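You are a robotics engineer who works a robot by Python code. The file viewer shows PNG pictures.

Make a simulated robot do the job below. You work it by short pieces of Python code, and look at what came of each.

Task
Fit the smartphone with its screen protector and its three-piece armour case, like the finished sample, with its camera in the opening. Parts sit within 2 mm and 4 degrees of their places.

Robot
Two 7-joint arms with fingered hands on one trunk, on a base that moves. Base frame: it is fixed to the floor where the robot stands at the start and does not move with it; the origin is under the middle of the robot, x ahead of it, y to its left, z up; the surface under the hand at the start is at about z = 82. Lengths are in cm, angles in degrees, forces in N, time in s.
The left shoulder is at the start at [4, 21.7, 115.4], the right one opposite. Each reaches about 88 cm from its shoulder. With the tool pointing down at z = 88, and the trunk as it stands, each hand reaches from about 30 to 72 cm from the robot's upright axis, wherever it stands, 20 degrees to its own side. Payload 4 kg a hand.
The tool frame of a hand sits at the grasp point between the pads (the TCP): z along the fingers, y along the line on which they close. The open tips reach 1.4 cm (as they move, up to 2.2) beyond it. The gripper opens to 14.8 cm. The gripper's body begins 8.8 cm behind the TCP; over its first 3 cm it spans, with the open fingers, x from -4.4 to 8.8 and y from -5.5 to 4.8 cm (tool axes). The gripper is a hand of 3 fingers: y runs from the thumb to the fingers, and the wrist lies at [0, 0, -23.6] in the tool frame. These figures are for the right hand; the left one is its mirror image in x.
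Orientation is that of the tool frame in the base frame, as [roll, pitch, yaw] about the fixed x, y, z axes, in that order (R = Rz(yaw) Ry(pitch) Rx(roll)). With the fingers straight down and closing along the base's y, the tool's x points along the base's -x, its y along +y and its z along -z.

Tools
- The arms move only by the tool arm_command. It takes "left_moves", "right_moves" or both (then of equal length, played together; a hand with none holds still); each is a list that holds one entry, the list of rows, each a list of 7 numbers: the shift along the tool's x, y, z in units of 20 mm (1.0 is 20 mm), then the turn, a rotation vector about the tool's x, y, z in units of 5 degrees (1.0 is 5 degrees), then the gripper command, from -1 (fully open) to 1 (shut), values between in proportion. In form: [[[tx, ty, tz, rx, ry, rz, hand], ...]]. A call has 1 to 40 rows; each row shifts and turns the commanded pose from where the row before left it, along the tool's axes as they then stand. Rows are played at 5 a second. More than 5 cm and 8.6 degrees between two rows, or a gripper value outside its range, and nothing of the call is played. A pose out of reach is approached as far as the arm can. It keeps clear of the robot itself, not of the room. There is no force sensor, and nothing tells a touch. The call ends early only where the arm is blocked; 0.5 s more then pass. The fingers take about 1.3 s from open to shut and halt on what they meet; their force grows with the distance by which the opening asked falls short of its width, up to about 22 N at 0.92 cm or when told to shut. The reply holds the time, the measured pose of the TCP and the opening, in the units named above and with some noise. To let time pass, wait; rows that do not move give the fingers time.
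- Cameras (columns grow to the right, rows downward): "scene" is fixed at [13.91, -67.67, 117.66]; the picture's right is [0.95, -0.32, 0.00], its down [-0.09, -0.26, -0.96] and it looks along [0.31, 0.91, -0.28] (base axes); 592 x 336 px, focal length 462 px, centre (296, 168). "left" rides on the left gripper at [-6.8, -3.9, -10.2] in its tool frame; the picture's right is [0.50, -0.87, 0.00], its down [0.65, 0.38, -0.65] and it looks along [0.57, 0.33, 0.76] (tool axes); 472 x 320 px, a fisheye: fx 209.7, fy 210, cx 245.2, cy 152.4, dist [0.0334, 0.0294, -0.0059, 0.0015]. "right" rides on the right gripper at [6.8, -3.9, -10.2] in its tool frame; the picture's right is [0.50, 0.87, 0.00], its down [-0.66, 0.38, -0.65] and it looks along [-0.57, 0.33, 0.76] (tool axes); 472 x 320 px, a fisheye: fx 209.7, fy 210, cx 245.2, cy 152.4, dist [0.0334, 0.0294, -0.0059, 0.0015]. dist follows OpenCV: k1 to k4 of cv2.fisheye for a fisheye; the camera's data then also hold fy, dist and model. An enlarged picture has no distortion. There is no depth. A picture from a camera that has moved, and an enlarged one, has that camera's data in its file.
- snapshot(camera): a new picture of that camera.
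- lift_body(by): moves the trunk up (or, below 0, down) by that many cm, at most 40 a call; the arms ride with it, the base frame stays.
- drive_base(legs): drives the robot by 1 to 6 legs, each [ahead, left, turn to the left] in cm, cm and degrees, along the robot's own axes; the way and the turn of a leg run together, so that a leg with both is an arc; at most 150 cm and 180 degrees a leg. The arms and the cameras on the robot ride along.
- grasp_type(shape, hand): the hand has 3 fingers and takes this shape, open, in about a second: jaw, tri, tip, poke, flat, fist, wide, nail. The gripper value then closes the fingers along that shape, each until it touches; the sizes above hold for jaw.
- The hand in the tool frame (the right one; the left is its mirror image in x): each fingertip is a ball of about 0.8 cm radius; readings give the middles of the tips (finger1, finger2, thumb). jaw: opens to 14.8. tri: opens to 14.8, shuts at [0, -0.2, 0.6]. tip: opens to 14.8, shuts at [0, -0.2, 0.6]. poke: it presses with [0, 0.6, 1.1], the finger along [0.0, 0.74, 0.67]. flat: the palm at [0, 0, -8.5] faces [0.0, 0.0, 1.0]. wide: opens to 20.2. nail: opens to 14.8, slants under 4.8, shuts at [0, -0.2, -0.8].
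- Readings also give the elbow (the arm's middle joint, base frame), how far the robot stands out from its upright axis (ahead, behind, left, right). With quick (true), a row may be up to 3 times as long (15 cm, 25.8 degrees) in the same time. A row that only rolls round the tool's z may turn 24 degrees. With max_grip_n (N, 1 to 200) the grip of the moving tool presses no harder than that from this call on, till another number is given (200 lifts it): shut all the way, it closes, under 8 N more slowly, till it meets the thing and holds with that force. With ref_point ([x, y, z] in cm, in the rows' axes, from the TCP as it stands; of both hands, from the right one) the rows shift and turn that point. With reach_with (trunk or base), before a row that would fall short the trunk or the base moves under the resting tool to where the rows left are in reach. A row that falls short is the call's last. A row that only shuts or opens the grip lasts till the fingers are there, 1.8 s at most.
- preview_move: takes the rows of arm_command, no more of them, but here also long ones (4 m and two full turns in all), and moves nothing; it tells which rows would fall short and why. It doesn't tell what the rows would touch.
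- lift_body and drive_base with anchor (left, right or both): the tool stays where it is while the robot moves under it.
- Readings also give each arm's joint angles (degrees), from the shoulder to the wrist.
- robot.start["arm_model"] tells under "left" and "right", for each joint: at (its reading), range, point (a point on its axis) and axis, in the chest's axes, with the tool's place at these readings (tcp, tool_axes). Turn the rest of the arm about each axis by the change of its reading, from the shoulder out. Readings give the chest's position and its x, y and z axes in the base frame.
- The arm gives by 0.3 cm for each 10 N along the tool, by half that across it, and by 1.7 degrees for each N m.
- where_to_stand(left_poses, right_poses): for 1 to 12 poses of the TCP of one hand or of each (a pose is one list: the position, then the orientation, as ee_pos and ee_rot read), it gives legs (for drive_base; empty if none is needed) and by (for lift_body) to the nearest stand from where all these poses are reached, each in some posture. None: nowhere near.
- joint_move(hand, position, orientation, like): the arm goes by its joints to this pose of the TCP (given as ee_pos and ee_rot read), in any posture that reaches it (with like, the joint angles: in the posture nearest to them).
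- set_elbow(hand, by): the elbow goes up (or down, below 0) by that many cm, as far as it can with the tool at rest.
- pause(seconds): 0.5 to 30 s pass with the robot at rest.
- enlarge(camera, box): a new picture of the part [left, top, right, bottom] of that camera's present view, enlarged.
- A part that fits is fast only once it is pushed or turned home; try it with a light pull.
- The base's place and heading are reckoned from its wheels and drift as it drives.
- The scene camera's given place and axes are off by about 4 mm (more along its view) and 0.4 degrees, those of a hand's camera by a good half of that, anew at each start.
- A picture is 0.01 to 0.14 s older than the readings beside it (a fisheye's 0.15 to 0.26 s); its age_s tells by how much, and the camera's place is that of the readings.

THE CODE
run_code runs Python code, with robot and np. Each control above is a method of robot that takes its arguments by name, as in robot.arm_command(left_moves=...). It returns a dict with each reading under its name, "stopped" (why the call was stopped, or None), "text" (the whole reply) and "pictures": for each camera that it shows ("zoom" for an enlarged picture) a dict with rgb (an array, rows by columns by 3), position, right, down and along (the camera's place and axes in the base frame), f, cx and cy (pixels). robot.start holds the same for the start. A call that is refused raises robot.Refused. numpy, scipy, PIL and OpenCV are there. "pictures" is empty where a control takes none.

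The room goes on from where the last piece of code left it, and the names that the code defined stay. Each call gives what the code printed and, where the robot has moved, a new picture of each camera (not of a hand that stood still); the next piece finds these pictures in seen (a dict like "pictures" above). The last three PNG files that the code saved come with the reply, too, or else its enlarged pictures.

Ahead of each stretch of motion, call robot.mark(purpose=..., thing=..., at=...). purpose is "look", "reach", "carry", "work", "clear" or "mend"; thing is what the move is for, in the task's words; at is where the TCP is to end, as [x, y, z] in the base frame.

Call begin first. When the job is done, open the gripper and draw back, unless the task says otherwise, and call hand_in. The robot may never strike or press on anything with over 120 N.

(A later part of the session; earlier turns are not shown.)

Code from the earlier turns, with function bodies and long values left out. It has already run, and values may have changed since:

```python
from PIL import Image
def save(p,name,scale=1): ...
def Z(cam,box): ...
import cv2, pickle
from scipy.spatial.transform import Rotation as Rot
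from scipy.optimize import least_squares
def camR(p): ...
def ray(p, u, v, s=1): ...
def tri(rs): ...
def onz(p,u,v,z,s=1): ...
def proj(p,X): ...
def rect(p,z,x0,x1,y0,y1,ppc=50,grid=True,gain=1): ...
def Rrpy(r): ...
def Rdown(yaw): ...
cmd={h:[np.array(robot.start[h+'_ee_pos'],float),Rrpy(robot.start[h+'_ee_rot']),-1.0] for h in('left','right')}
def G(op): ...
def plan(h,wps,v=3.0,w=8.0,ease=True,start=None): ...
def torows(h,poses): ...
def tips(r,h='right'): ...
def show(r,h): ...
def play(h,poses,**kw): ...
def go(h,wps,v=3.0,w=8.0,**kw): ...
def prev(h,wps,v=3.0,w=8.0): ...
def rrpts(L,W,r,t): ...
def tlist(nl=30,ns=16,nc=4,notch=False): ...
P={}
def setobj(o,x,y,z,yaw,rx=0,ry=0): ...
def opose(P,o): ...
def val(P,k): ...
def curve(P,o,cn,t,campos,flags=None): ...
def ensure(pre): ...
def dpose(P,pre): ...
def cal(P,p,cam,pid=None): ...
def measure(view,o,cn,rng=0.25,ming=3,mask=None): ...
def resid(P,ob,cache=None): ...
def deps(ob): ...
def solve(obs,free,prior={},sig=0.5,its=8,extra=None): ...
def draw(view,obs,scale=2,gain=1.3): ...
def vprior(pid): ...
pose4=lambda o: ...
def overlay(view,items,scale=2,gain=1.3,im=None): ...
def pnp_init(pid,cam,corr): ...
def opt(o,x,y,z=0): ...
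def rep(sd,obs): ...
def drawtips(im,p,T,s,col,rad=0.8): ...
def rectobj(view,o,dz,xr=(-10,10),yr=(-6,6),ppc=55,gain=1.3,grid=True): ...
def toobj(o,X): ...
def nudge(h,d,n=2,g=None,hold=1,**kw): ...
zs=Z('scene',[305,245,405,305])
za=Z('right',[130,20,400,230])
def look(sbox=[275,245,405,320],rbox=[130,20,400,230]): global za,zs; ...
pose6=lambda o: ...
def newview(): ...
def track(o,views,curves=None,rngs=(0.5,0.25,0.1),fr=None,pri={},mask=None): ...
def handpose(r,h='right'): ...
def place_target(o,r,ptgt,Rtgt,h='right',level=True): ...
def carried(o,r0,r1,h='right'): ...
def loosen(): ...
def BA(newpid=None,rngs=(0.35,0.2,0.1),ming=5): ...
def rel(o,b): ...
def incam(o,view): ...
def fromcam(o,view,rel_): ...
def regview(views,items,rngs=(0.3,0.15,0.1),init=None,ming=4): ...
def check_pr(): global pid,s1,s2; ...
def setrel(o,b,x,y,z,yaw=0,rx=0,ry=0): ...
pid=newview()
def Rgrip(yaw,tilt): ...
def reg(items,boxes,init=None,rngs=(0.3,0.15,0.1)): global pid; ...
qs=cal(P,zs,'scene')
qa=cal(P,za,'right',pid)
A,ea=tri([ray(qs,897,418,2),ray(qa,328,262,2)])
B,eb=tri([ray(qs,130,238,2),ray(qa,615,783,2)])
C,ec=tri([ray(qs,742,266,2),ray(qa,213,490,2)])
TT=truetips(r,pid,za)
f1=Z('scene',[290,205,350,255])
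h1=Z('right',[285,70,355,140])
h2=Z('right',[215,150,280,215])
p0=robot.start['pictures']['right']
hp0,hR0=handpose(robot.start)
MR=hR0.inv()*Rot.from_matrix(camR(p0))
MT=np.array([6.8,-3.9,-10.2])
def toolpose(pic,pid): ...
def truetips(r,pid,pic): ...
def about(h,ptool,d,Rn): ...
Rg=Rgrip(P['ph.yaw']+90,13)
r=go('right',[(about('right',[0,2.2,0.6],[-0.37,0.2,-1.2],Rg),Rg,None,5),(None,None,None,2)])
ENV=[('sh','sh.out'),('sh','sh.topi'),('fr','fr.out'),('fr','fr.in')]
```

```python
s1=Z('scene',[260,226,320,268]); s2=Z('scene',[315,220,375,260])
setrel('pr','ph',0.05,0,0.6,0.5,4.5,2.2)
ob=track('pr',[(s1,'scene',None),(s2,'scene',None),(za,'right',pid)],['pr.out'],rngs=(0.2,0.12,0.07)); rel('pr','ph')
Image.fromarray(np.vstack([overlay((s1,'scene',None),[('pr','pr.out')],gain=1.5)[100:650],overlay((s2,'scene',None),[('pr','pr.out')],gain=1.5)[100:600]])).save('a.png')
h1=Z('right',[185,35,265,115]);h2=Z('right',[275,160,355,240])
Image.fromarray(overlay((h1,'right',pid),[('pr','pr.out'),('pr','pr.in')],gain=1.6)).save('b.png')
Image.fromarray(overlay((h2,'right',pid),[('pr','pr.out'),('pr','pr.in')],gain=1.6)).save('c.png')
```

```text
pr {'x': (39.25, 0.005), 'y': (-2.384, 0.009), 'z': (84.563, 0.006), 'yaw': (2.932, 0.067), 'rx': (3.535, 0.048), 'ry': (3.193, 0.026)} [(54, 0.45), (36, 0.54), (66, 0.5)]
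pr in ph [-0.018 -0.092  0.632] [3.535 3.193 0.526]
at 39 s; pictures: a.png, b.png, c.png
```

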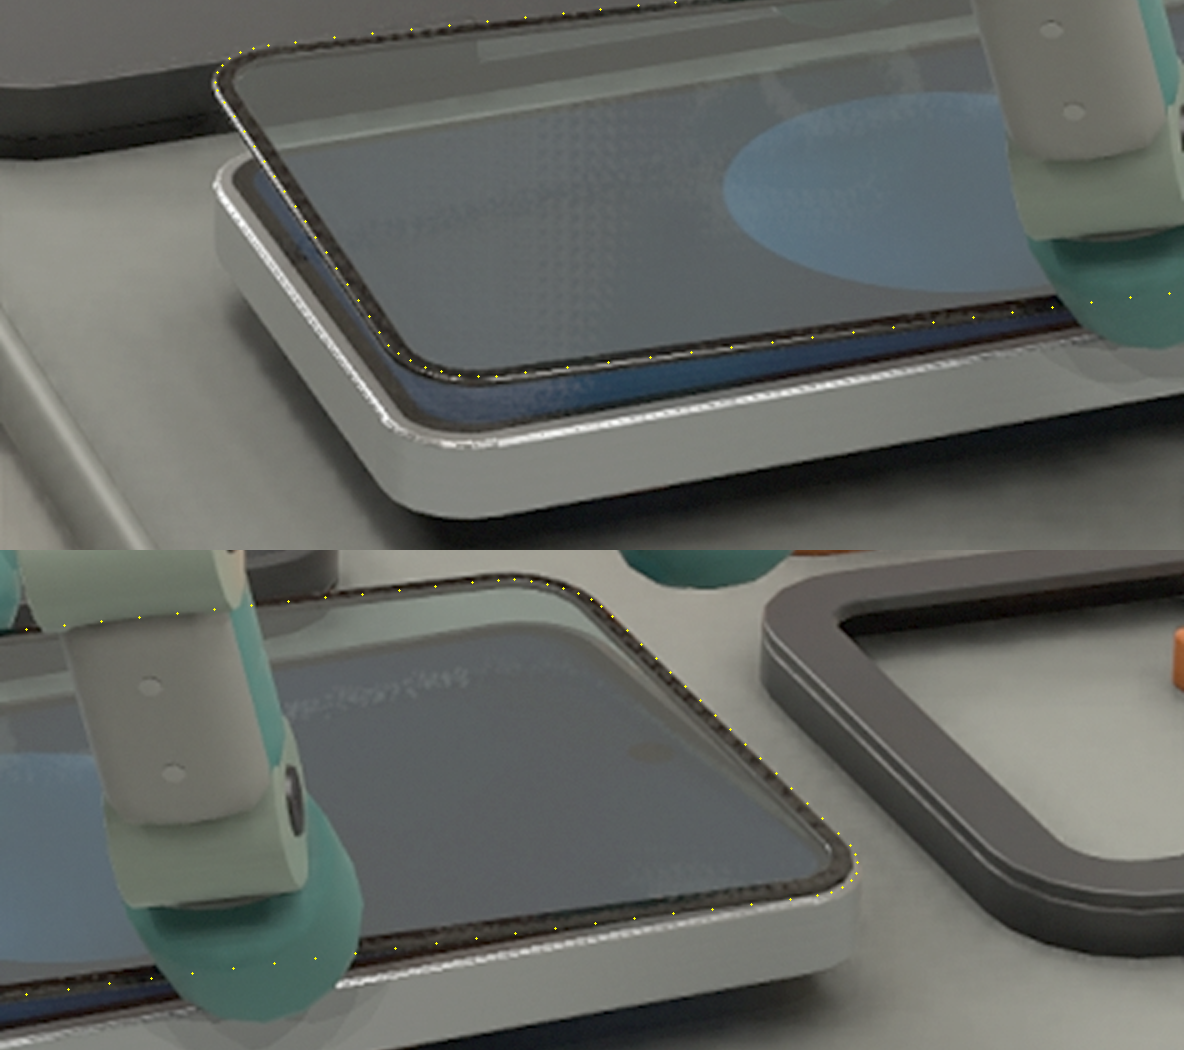

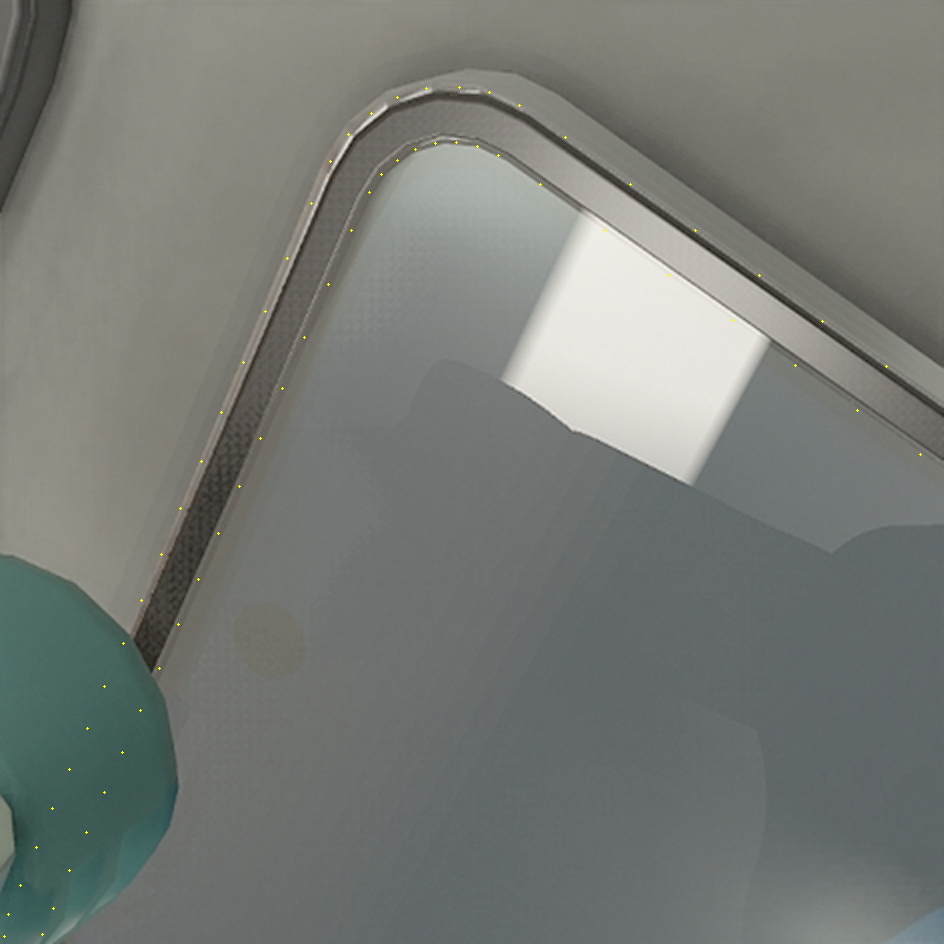

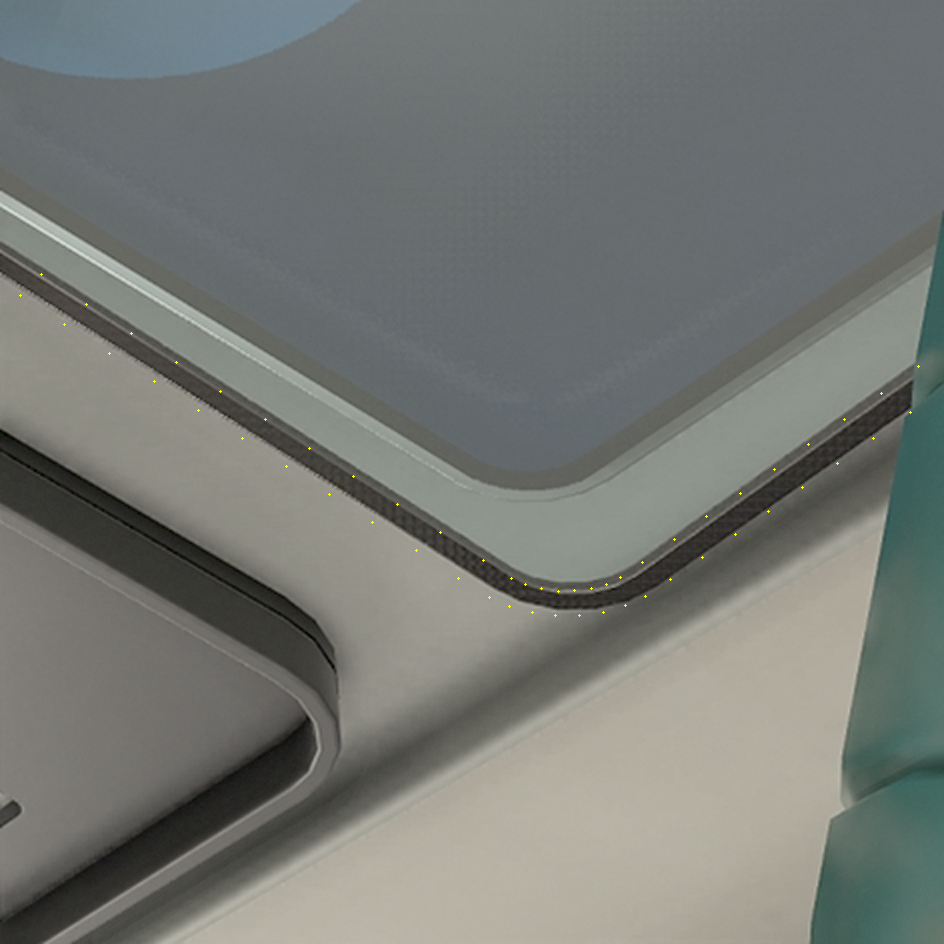

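```python
c0=cmd['right'][0]
r=go('right',[(c0+[0.05,0.13,-0.13],None,None,2),(None,None,None,1),(None,None,G(9.8),1),(None,None,None,3)])
look([260,205,390,285])
vs=reg(ENV,[[50,0,200,120],[140,140,310,250]])
ob=track('ph',[(zs,'scene',None),(za,'right',pid)],['ph.circ'],rngs=(0.3,0.1),fr=['ph.x','ph.y'])
print(toobj('ph',truetips(r,pid,za)))
setrel('pr','ph',0,0,0.08)
s1=Z('scene',[260,226,320,268]); s2=Z('scene',[315,220,375,260])
Image.fromarray(np.vstack([overlay((s1,'scene',None),[('pr','pr.in')],gain=1.5)[100:650],overlay((s2,'scene',None),[('pr','pr.in')],gain=1.5)[100:600]])).save('a.png')
h1=Z('right',[185,35,265,115]);h2=Z('right',[275,160,355,240])
Image.fromarray(overlay((h1,'right',pid),[('pr','pr.out'),('pr','pr.in')],gain=1.6)).save('b.png')
Image.fromarray(overlay((h2,'right',pid),[('pr','pr.out'),('pr','pr.in')],gain=1.6)).save('c.png')
```

```text
right t 40.7 stopped None pos [41.7, -1.78, 86.02] rot [-167.0, 0.0, -87.5] err [-0.22  0.07  0.4 ] [-0.  -0.   0.1] open 9.92 
  tips [[5.02, 2.94, 0.58], [-5.02, 2.91, 0.66], [0.01, -5.78, 0.63]] J [87.0, 17.2, -99.3, 120.2, -142.8, 103.0, 70.4]
v13 [-0.13  -0.023  0.191 -0.052 -0.026 -0.039] [('sh.out', 23, 0.05), ('sh.topi', 35, 0.05), ('fr.out', 24, 0.14), ('fr.in', 21, 0.12), ('fr.out', 61, 0.09), ('fr.in', 33, 0.07), ('sh.out', 23, 0.05), ('sh.topi', 35, 0.09)]
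ph {'x': (39.259, 0.006), 'y': (-2.298, 0.006)} [(28, 0.17), (40, 0.12)]
[[-0.12  -4.645  0.749]
 [-0.114  5.395  0.68 ]
 [ 8.37   0.4    2.653]]
at 41 s; pictures: scene, right, a.png, b.png, c.png
```

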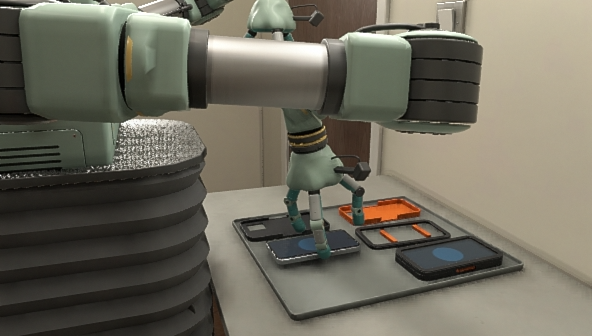

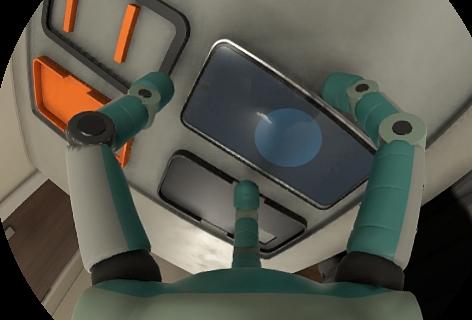

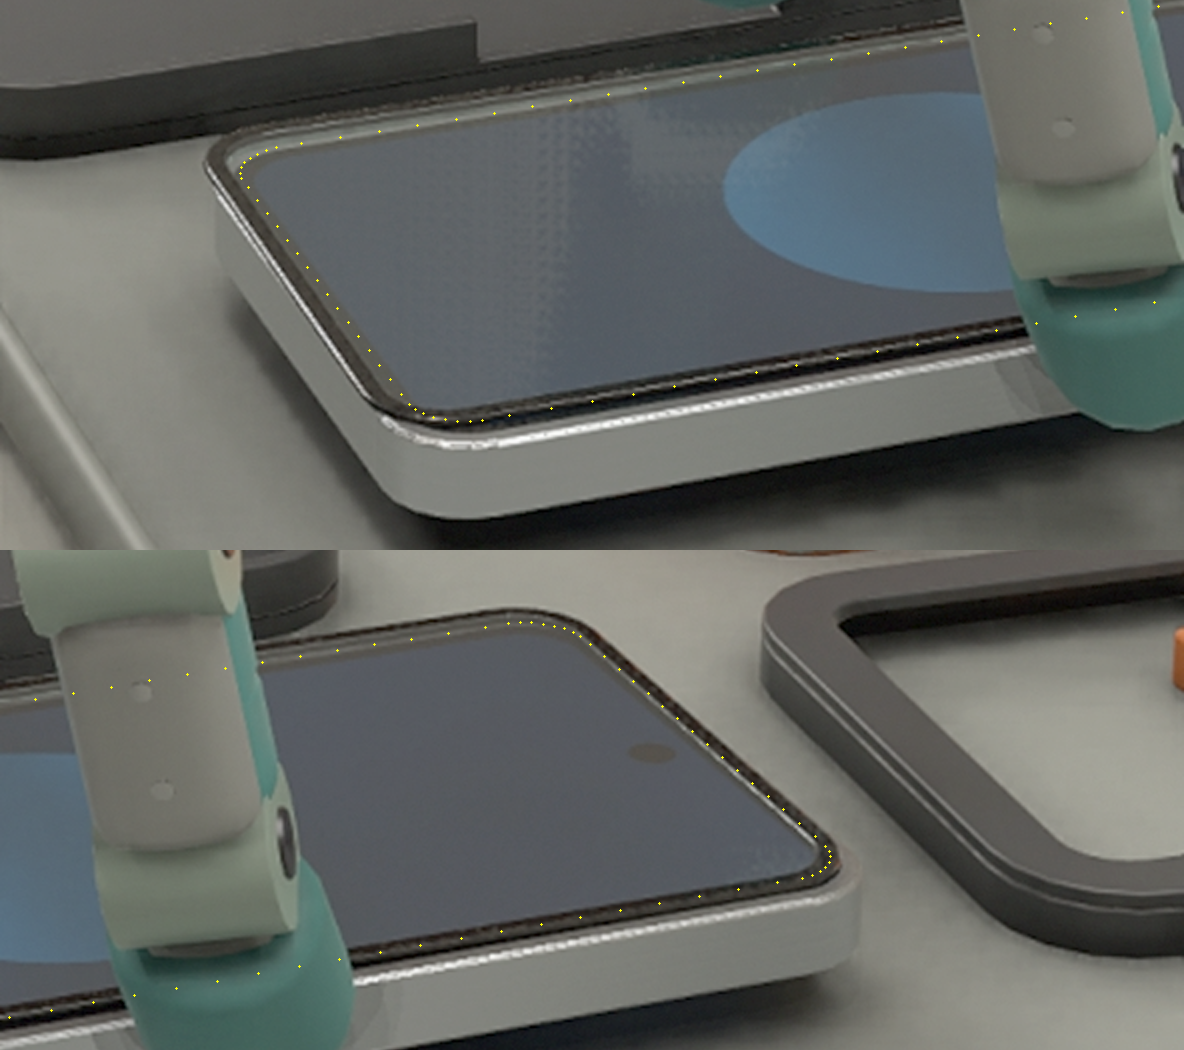

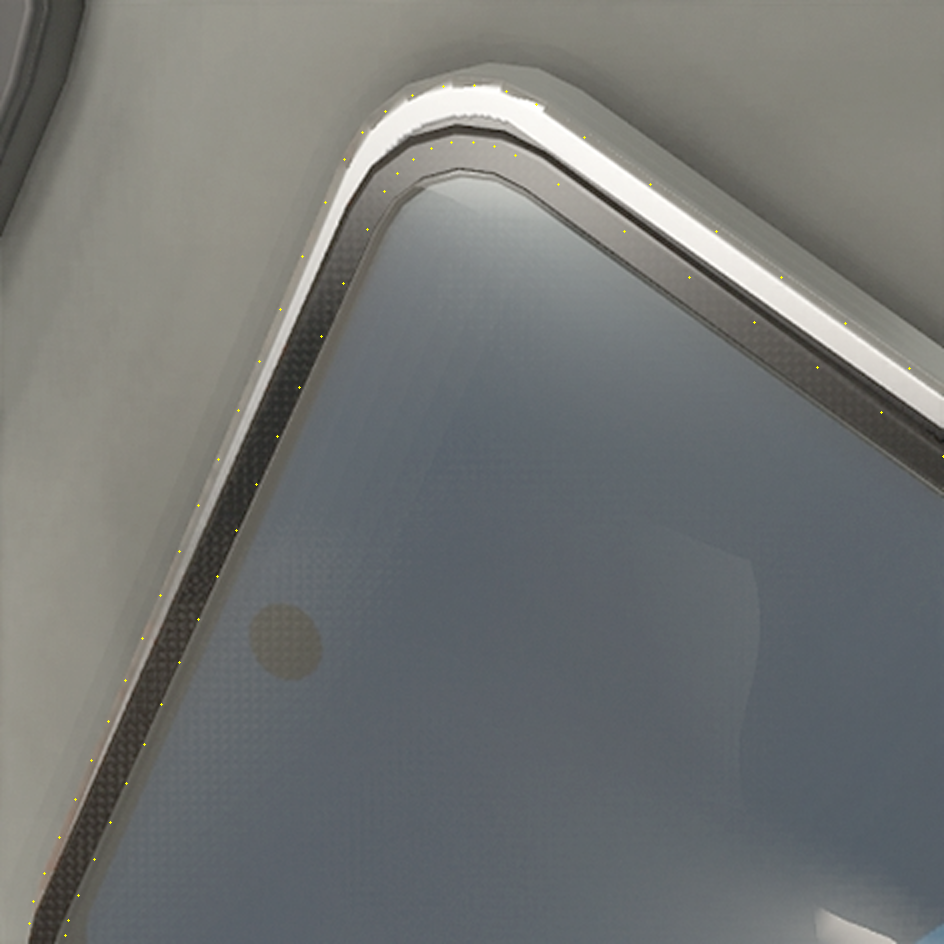

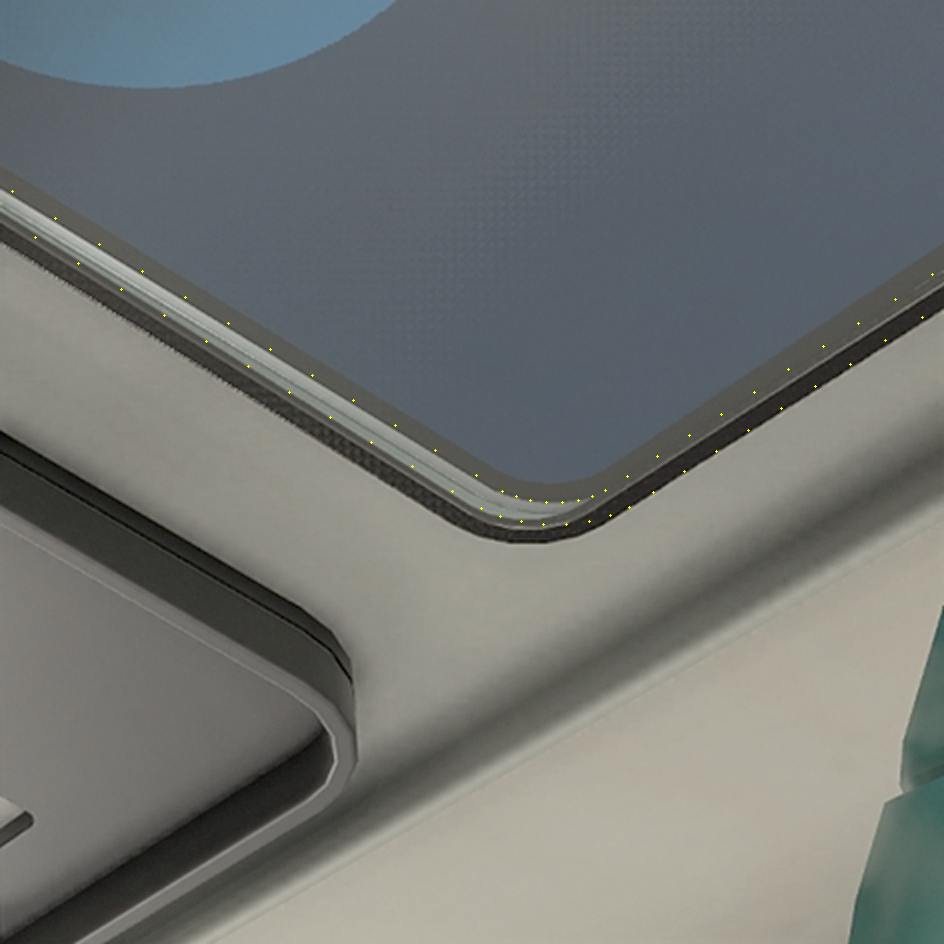

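```python
robot.mark(purpose='reach',thing='smartphone',at=[41.7,-2.2,84.9])
Rg=Rgrip(P['ph.yaw']+90,15)
# finger line at opening 9.92 is tool point (0,2.92,0.6): now at phone (-0.12,0.375,0.71); at contact it is (0,2.43,0.6)
Fnow=truetips(r,pid,za)[:2].mean(0); hp,hR=toolpose(za,pid)
Fc=hp+hR.apply([0,2.43,0.6]); print(toobj('ph',Fc))
d=opt('ph',0.42,0,0.03)-Fc; print(d)
p1=about('right',[0,2.43,0.6],d,Rg)
r=go('right',[(p1,Rg,None,2),(None,None,G(8.2),1),(None,None,None,2),(p1+[0,0,-0.53],None,None,2),(None,None,None,1)])
def chk_phone(sbox=[260,205,390,285],env=ENV,boxes=[[50,0,200,120],[140,140,310,250]]):
    look(sbox); vs=reg(env,boxes)
    ob=track('ph',[(zs,'scene',None),(za,'right',pid)],['ph.circ','ph.scr'],rngs=(0.3,0.12,0.08))
    print(toobj('ph',truetips(r,pid,za)))
chk_phone()
setrel('pr','ph',0,0,0.08)
h1=Z('right',[185,35,265,115]);h2=Z('right',[275,170,355,250])
Image.fromarray(np.hstack([overlay((h1,'right',pid),[('pr','pr.in')],gain=1.6,scale=1.5),overlay((h2,'right',pid),[('pr','pr.in')],gain=1.6,scale=1.5)])).save('c.png')
```

```text
[0.361 0.377 0.845]
[ 0.075 -0.374 -0.815]
right t 43.7 stopped None pos [41.75, -2.29, 84.72] rot [-165.2, 0.1, -87.5] err [-0.2  -0.07  0.37] [0.1 0.2 0.1] open 8.3 
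  tips [[4.31, 2.51, 0.62], [-4.24, 2.51, 0.61], [0.02, -4.92, 0.61]] J [85.9, 17.6, -101.3, 121.6, -146.7, 102.5, 72.4]
v14 [-0.103  0.059  0.098 -0.07  -0.082  0.005] [('sh.out', 23, 0.05), ('sh.topi', 36, 0.07), ('fr.out', 19, 0.11), ('fr.in', 20, 0.06), ('fr.out', 58, 0.07), ('fr.in', 35, 0.07), ('sh.out', 23, 0.05), ('sh.topi', 36, 0.11)]
ph {'x': (39.506, 0.004), 'y': (-2.404, 0.006), 'z': (83.935, 0.005), 'yaw': (1.908, 0.093), 'rx': (-0.084, 0.084), 'ry': (0.069, 0.059)} [(26, 0.13), (85, 0.18), (40, 0.11), (85, 0.09)]
[[ 0.115 -4.261 -0.464]
 [ 0.001  4.288 -0.44 ]
 [ 7.237  0.118  1.46 ]]
at 44 s; pictures: scene, right, a.png, b.png, c.png
```

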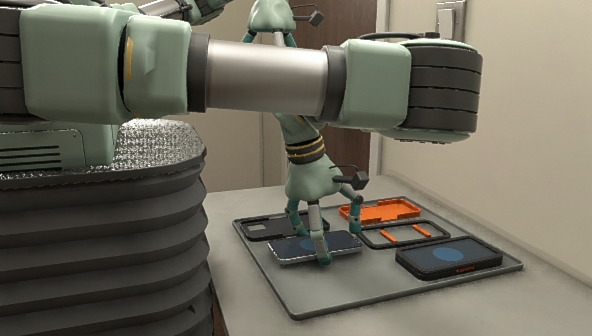

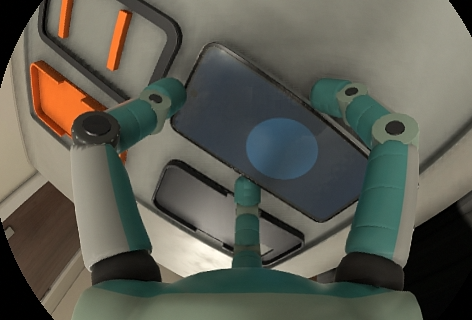

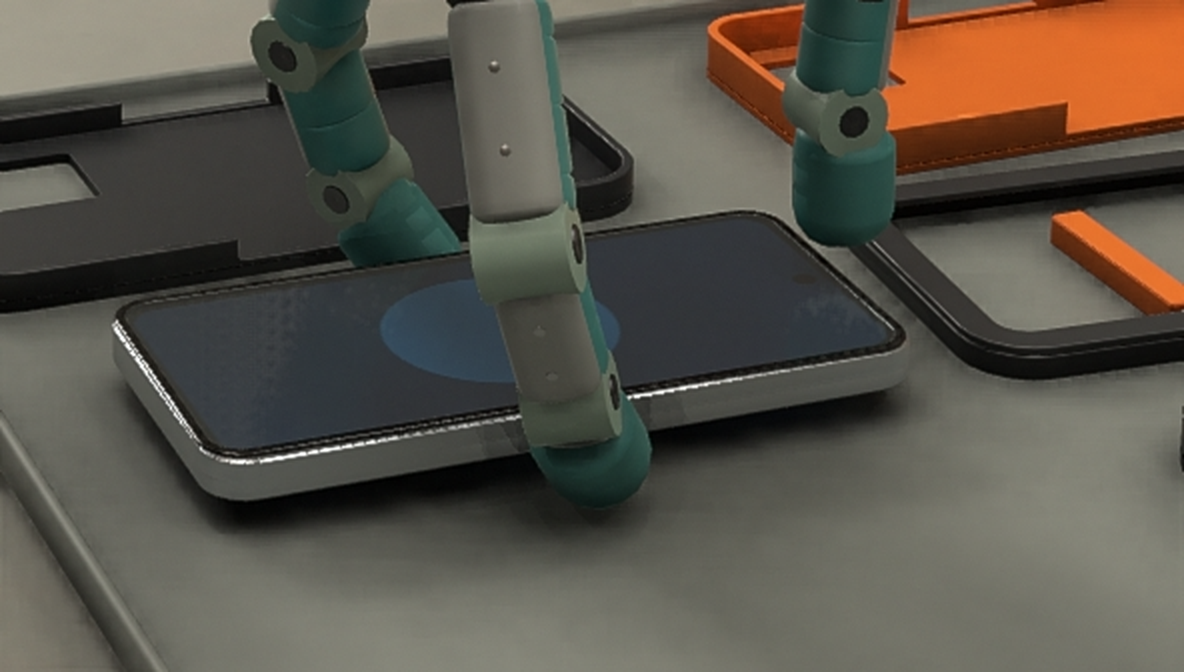

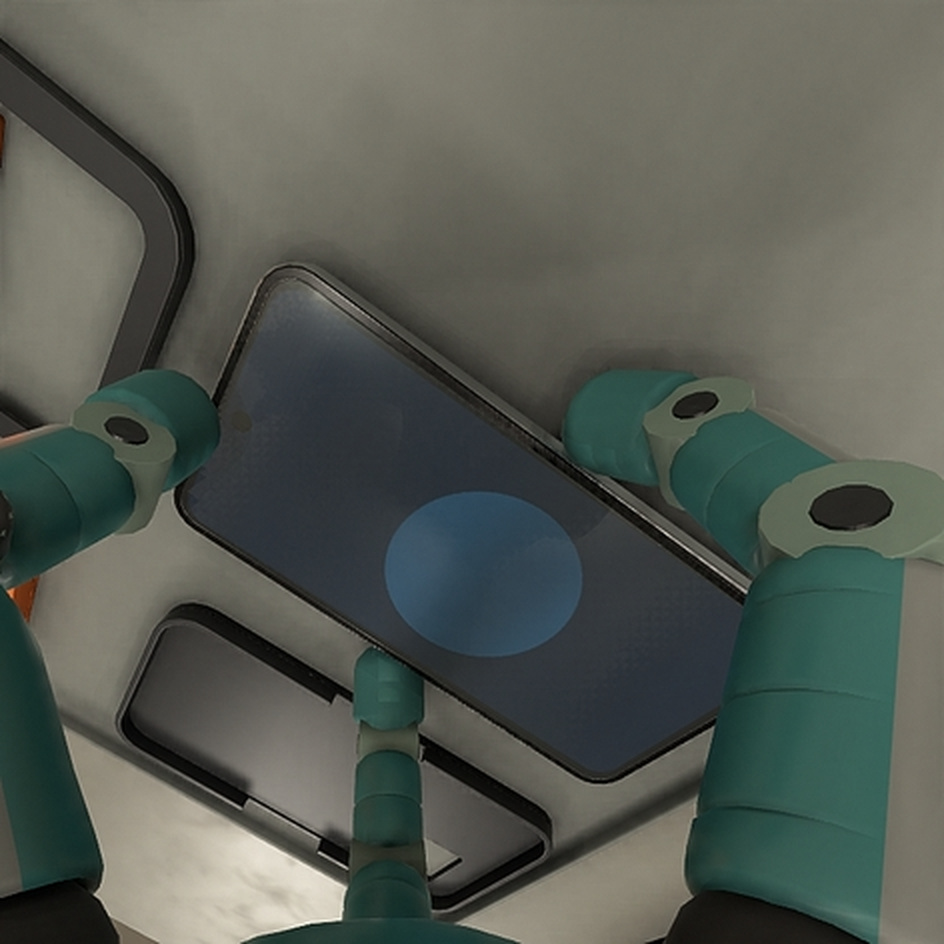

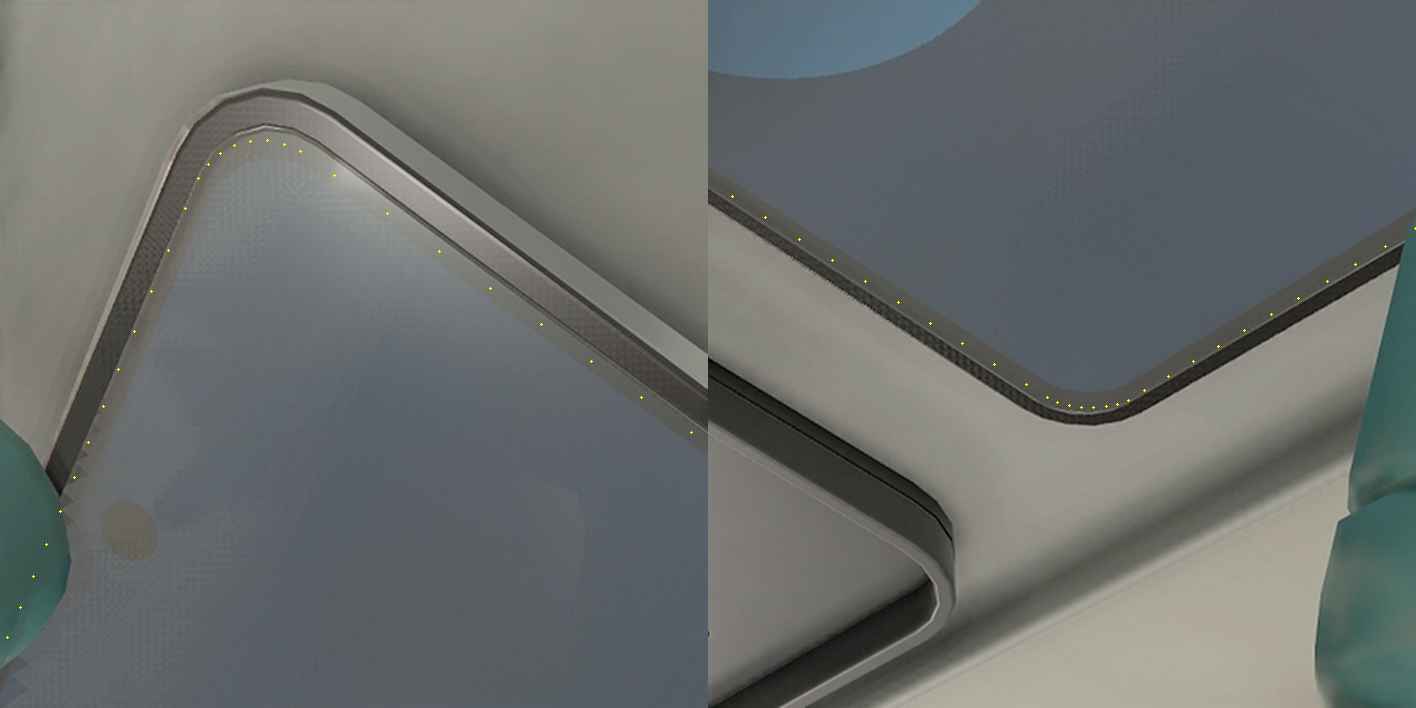

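```python
robot.mark(purpose='carry',thing='smartphone',at=[55.2,9.2,84.6])
r0=r; c0=cmd['right'][0]
r=go('right',[(None,None,G(7.0),1),(None,None,None,2),(c0+[0,0,0.8],None,None,3),(None,None,None,1)])
carried('ph',r0,r); P['ph.x']+=0.2
chk_phone()
```

```text
right t 46.4 stopped None pos [41.65, -2.36, 85.44] rot [-165.1, 0.1, -87.6] err [-0.3  -0.14  0.29] [ 0.1  0.1 -0. ] open 7.42 
  tips [[4.05, 2.32, 0.64], [-4.17, 2.3, 0.52], [-0.04, -4.35, 0.5]] J [86.6, 17.6, -100.8, 121.9, -146.1, 103.0, 72.2]
v15 [-0.225  0.048  0.097 -0.021 -0.008  0.001] [('sh.out', 23, 0.05), ('sh.topi', 34, 0.06), ('fr.out', 26, 0.09), ('fr.in', 27, 0.04), ('fr.out', 66, 0.06), ('fr.in', 42, 0.06), ('sh.out', 23, 0.05), ('sh.topi', 34, 0.11)]
ph {'x': (39.821, 0.004), 'y': (-2.35, 0.006), 'z': (84.597, 0.005), 'yaw': (1.961, 0.097), 'rx': (-0.421, 0.084), 'ry': (1.712, 0.06)} [(27, 0.08), (74, 0.17), (40, 0.13), (81, 0.09)]
[[ 0.025 -3.987 -0.593]
 [-0.089  4.231 -0.409]
 [ 6.327  0.164  1.481]]
at 47 s; pictures: scene, right, a.png, b.png
```

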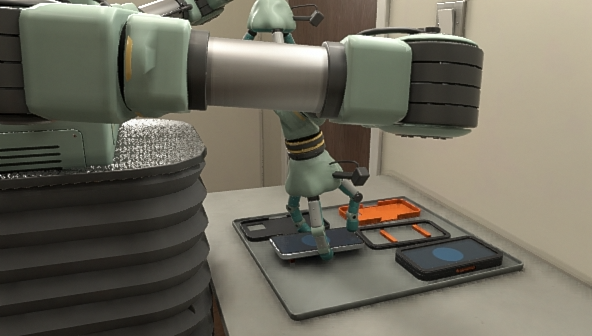

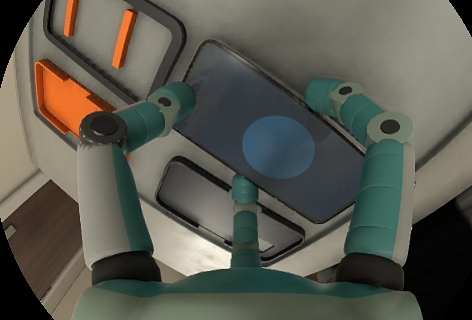

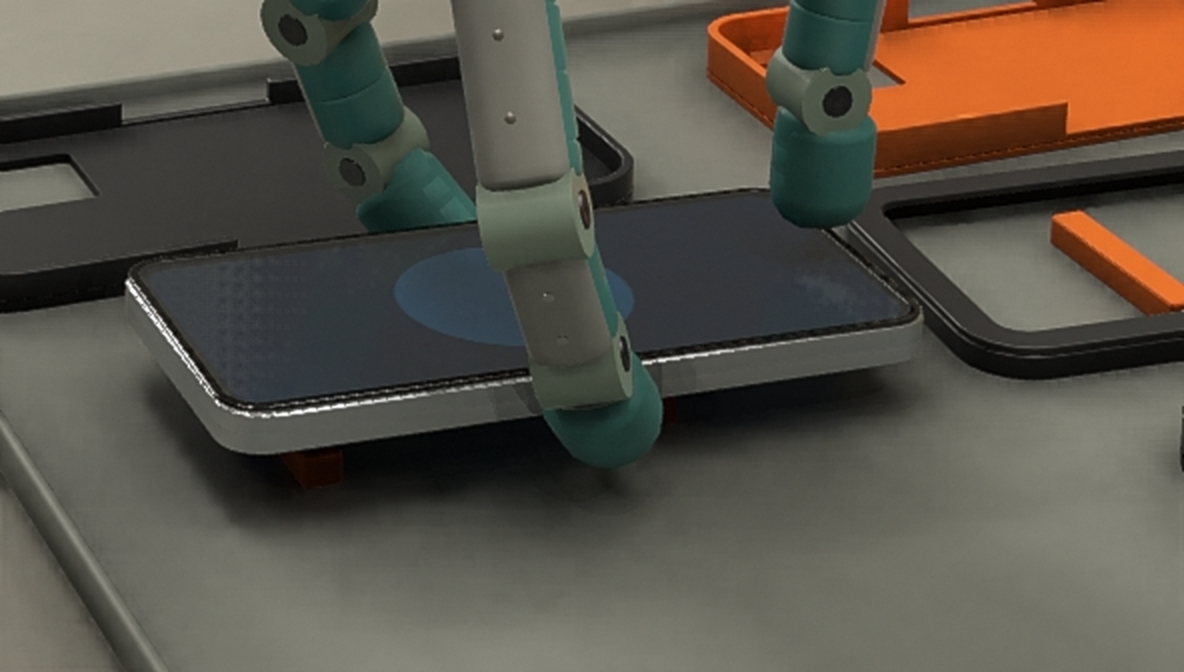

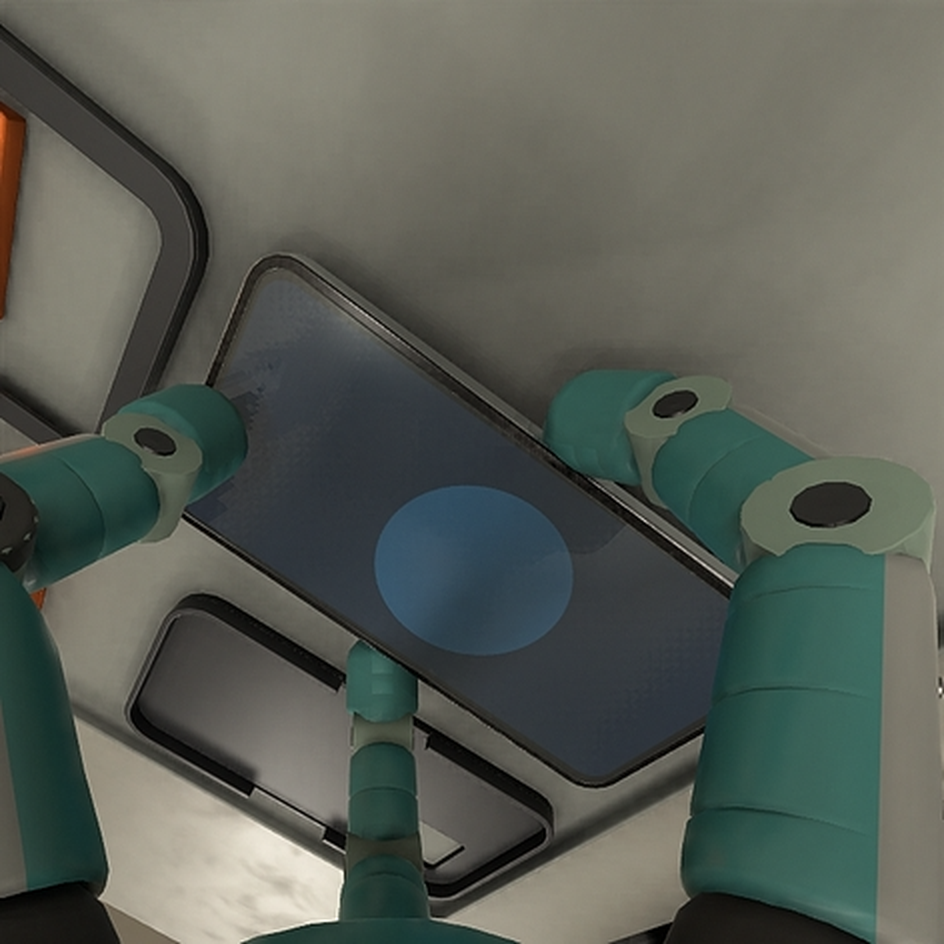

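```python
def trap(n,a=3):
    v=np.minimum(np.minimum(np.arange(1,n+1),np.arange(n,0,-1))/a,1.0); return np.cumsum(v)/v.sum()
def carry_poses(o,ptgt,Rtgt,turn,n,lift,h='right',rise=3,fall=4):
    """object o goes to ptgt,Rtgt turning by about `turn` deg about the vertical; hand follows rigidly"""
    p,R=opose(P,o); cp,cR,g=cmd[h]; lp=R.inv().apply(cp-p); lR=R.inv()*cR
    e0=R.as_euler('xyz',degrees=True); e1=Rtgt.as_euler('xyz',degrees=True); dy=(e1[2]-e0[2]-turn+180)%360-180+turn
    out=[]; S_=trap(n)
    for i,s in enumerate(S_):
        up=min(1,(i+1)/rise); dn=min(1,(n-1-i)/fall); sm=lambda u:np.sin(u*np.pi/2)
        z=p[2]+(lift-p[2])*sm(up) if up<1 else ptgt[2]+(lift-ptgt[2])*sm(dn)
        q=np.r_[p[:2]+(ptgt[:2]-p[:2])*s,z]; Q=Rot.from_euler('xyz',[e0[0]+(e1[0]-e0[0])*s,e0[1]+(e1[1]-e0[1])*s,e0[2]+dy*s],degrees=True)
        out.append((q+Q.apply(lp),Q*lR,g))
    return out
lp_,lR_=opose(P,'li')
Rt=lR_*Rot.from_euler('z',180,degrees=True)
poses=carry_poses('ph',lp_+[0,0,2.1],Rt,180,25,87.5)
poses.append(poses[-1])
print(robot.preview_move(right_moves=[torows('right',poses)])['text'])
print(np.abs(np.array(torows('right',poses))).max(0))
```

```text
right hand would fall short: row 23, 24, 25 (row 23: joint 7 at its end (1 is at the shoulder); short by 0.4 cm and 3.0 degrees; no clear posture reaches the last pose from here; it does with the base 10.0 cm ahead and 0.0 to the left; it does with the tool turned by [21.0, -20.0, -6.0] degrees about the base axes; with reach_with the robot looks for a place from which the rows are in reach)
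right fingertips at the last pose, as now bent (base frame): [[57.4, 13.3, 85.2], [57.8, 5.1, 85.3], [51.3, 8.9, 87.1]]
[0.325 0.456 0.667 0.014 0.452 1.515 0.054]
at 47 s; pictures: scene
```

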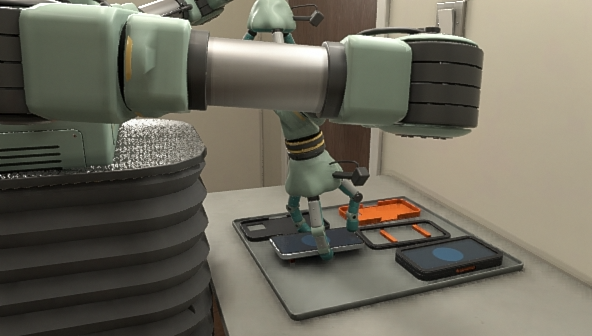

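```python
AM=robot.start['arm_model']['right']
def fk(q,am=AM,allpts=False):
    R=Rot.identity(); t=np.zeros(3); pts=[]
    for i in range(7):
        a=np.array(am['axis'][i]); a/=np.linalg.norm(a); p=np.array(am['point'][i]); pts.append(t+R.apply(p))
        Ri=Rot.from_rotvec(a*np.radians(q[i]-am['at'][i])); t=t+R.apply(p-Ri.apply(p)); R=R*Ri
    T=Rot.from_matrix(np.array(am['tool_axes']).T)
    return (t+R.apply(am['tcp']),R*T,pts) if allpts else (t+R.apply(am['tcp']),R*T)
chest=np.array(r['chest position']); CR=Rot.from_matrix(np.array(r['chest axes']).T)
qn=np.array(r['right_joint angles']); a,b=fk(qn); print(chest+CR.apply(a),(CR*b).as_euler('xyz',degrees=True),r['right_ee_pos'],r['right_ee_rot'])
def ik(p,R,q0,j3,dz=0):
    pt=CR.inv().apply(p-chest-[0,0,dz]); Rt_=CR.inv()*R
    def f(q):
        a,b=fk(q); return np.r_[a-pt,np.degrees((b*Rt_.inv()).as_rotvec())*0.3,(q[2]-j3)*0.1]
    s=least_squares(f,q0); return s.x,s.cost
pe,Re,_=poses[-1]; pe=pe-[0,0,1.6]
for dz in(5,0,-5,-10):
    q0=np.array([95,0,-95,60,-115,90,-175.])
    for j3 in(-60,-75,-90,-105,-120,-135):
        q,c=ik(pe,Re,q0,j3,dz); print(dz,j3,q.round(0),round(c,3),'elbow',(chest+[0,0,dz]+fk(q,allpts=True)[2][3]).round(0))
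```

```text
[41.365 -2.391 85.548] [-164.842   -0.064  -87.417] [41.65, -2.36, 85.44] [-165.1, 0.1, -87.6]
5 -60 [  75.  -23.  -60.   11. -157.  113. -187.] 1.745 elbow [ 36.  -5. 113.]
5 -75 [  76.  -23.  -75.   11. -141.  110. -185.] 1.745 elbow [ 36.  -5. 113.]
5 -90 [  77.  -23.  -90.   11. -124.  108. -184.] 1.745 elbow [ 36.  -5. 113.]
5 -105 [  79.  -23. -105.   11. -107.  106. -183.] 1.744 elbow [ 36.  -5. 113.]
5 -120 [  80.  -23. -120.   11.  -91.  104. -182.] 1.744 elbow [ 36.  -5. 113.]
5 -135 [  81.  -24. -135.   11.  -74.  102. -183.] 1.744 elbow [ 36.  -5. 114.]
0 -60 [  80.  -24.  -60.   11. -159.  121. -190.] 0.986 elbow [ 36.  -4. 111.]
0 -75 [  81.  -23.  -75.   11. -142.  118. -188.] 0.985 elbow [ 36.  -4. 111.]
0 -90 [  82.  -23.  -90.   11. -125.  116. -187.] 0.985 elbow [ 36.  -4. 111.]
0 -105 [  84.  -23. -105.   11. -108.  113. -186.] 0.985 elbow [ 36.  -5. 111.]
0 -120 [  85.  -24. -120.   11.  -92.  111. -186.] 0.985 elbow [ 36.  -5. 111.]
0 -135 [  86.  -25. -135.   11.  -75.  109. -186.] 0.985 elbow [ 36.  -5. 111.]
-5 -60 [  84.  -24.  -60.   11. -160.  128. -194.] 0.672 elbow [ 36.  -4. 109.]
-5 -75 [  86.  -24.  -75.   11. -143.  125. -192.] 0.672 elbow [ 36.  -4. 109.]
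-5 -90 [  87.  -23.  -90.   11. -126.  123. -190.] 0.672 elbow [ 36.  -4. 109.]
-5 -105 [  89.  -24. -105.   11. -109.  120. -189.] 0.671 elbow [ 36.  -4. 109.]
-5 -120 [  90.  -24. -120.   11.  -92.  118. -189.] 0.671 elbow [ 36.  -4. 109.]
-5 -135 [  91.  -25. -135.   11.  -76.  116. -189.] 0.671 elbow [ 36.  -4. 109.]
-10 -60 [  89.  -24.  -60.   11. -162.  135. -198.] 0.649 elbow [ 36.  -4. 107.]
-10 -75 [  91.  -24.  -75.   11. -145.  132. -196.] 0.649 elbow [ 36.  -4. 107.]
-10 -90 [  92.  -23.  -90.   11. -127.  129. -194.] 0.649 elbow [ 36.  -4. 107.]
-10 -105 [  93.  -24. -105.   11. -110.  127. -193.] 0.649 elbow [ 36.  -4. 107.]
-10 -120 [  95.  -24. -120.   11.  -93.  125. -192.] 0.648 elbow [ 36.  -4. 107.]
-10 -135 [  96.  -25. -135.   11.  -77.  123. -193.] 0.648 elbow [ 36.  -4. 107.]
at 47 s; pictures: none, as the robot has not moved
```

```python
pl_=robot.snapshot(camera='left')['pictures']['left']; save(pl_,'a.png',2.5)
zl=Z('left',[230,20,430,220]); save(zl,'b.png',2)
zt=Z('scene',[130,170,330,336]); save(zt,'c.png',2)
def fray(p,u,v):
    pt=np.array([[[(u+.5),(v+.5)]]],float); K=np.array([[p['f'],0,p['cx']],[0,p['fy'],p['cy']],[0,0,1]])
    n=cv2.fisheye.undistortPoints(pt,K,np.array(p['dist']))[0,0]; d=camR(p)@np.r_[n,1]; return np.array(p['position']),d/np.linalg.norm(d)
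def fz(p,u,v,z):
    o,d=fray(p,u,v); return o+d*(z-o[2])/d[2]
for uv in[(240,141),(315,112),(430,57),(135,5)]: print('table',fz(pl_,*uv,82))
for uv in[(78,72),(10,135),(60,100),(130,10),(165,150),(208,190)]: print('floor',fz(pl_,*uv,0))
print(robot.where_to_stand(right_poses=[[*map(float,pe),*map(float,Re.as_euler('xyz',degrees=True))]])['text'])
```

```text
table [21.627 33.815 82.   ]
table [20.511 16.325 82.   ]
table [ 21.702 -12.573  82.   ]
table [55.894 34.221 82.   ]
floor [ 75.258 132.03    0.   ]
floor [100.37  271.835   0.   ]
floor [ 73.565 166.685   0.   ]
floor [77.341 73.015 -0.   ]
floor [-10.694 122.47    0.   ]
floor [-66.407 121.584   0.   ]
legs: [[0.0, 7.5, 0.0], [0.0, 0.0, 30.0]]
by: -10.0
at 47 s; pictures: scene, a.png, b.png, c.png
```

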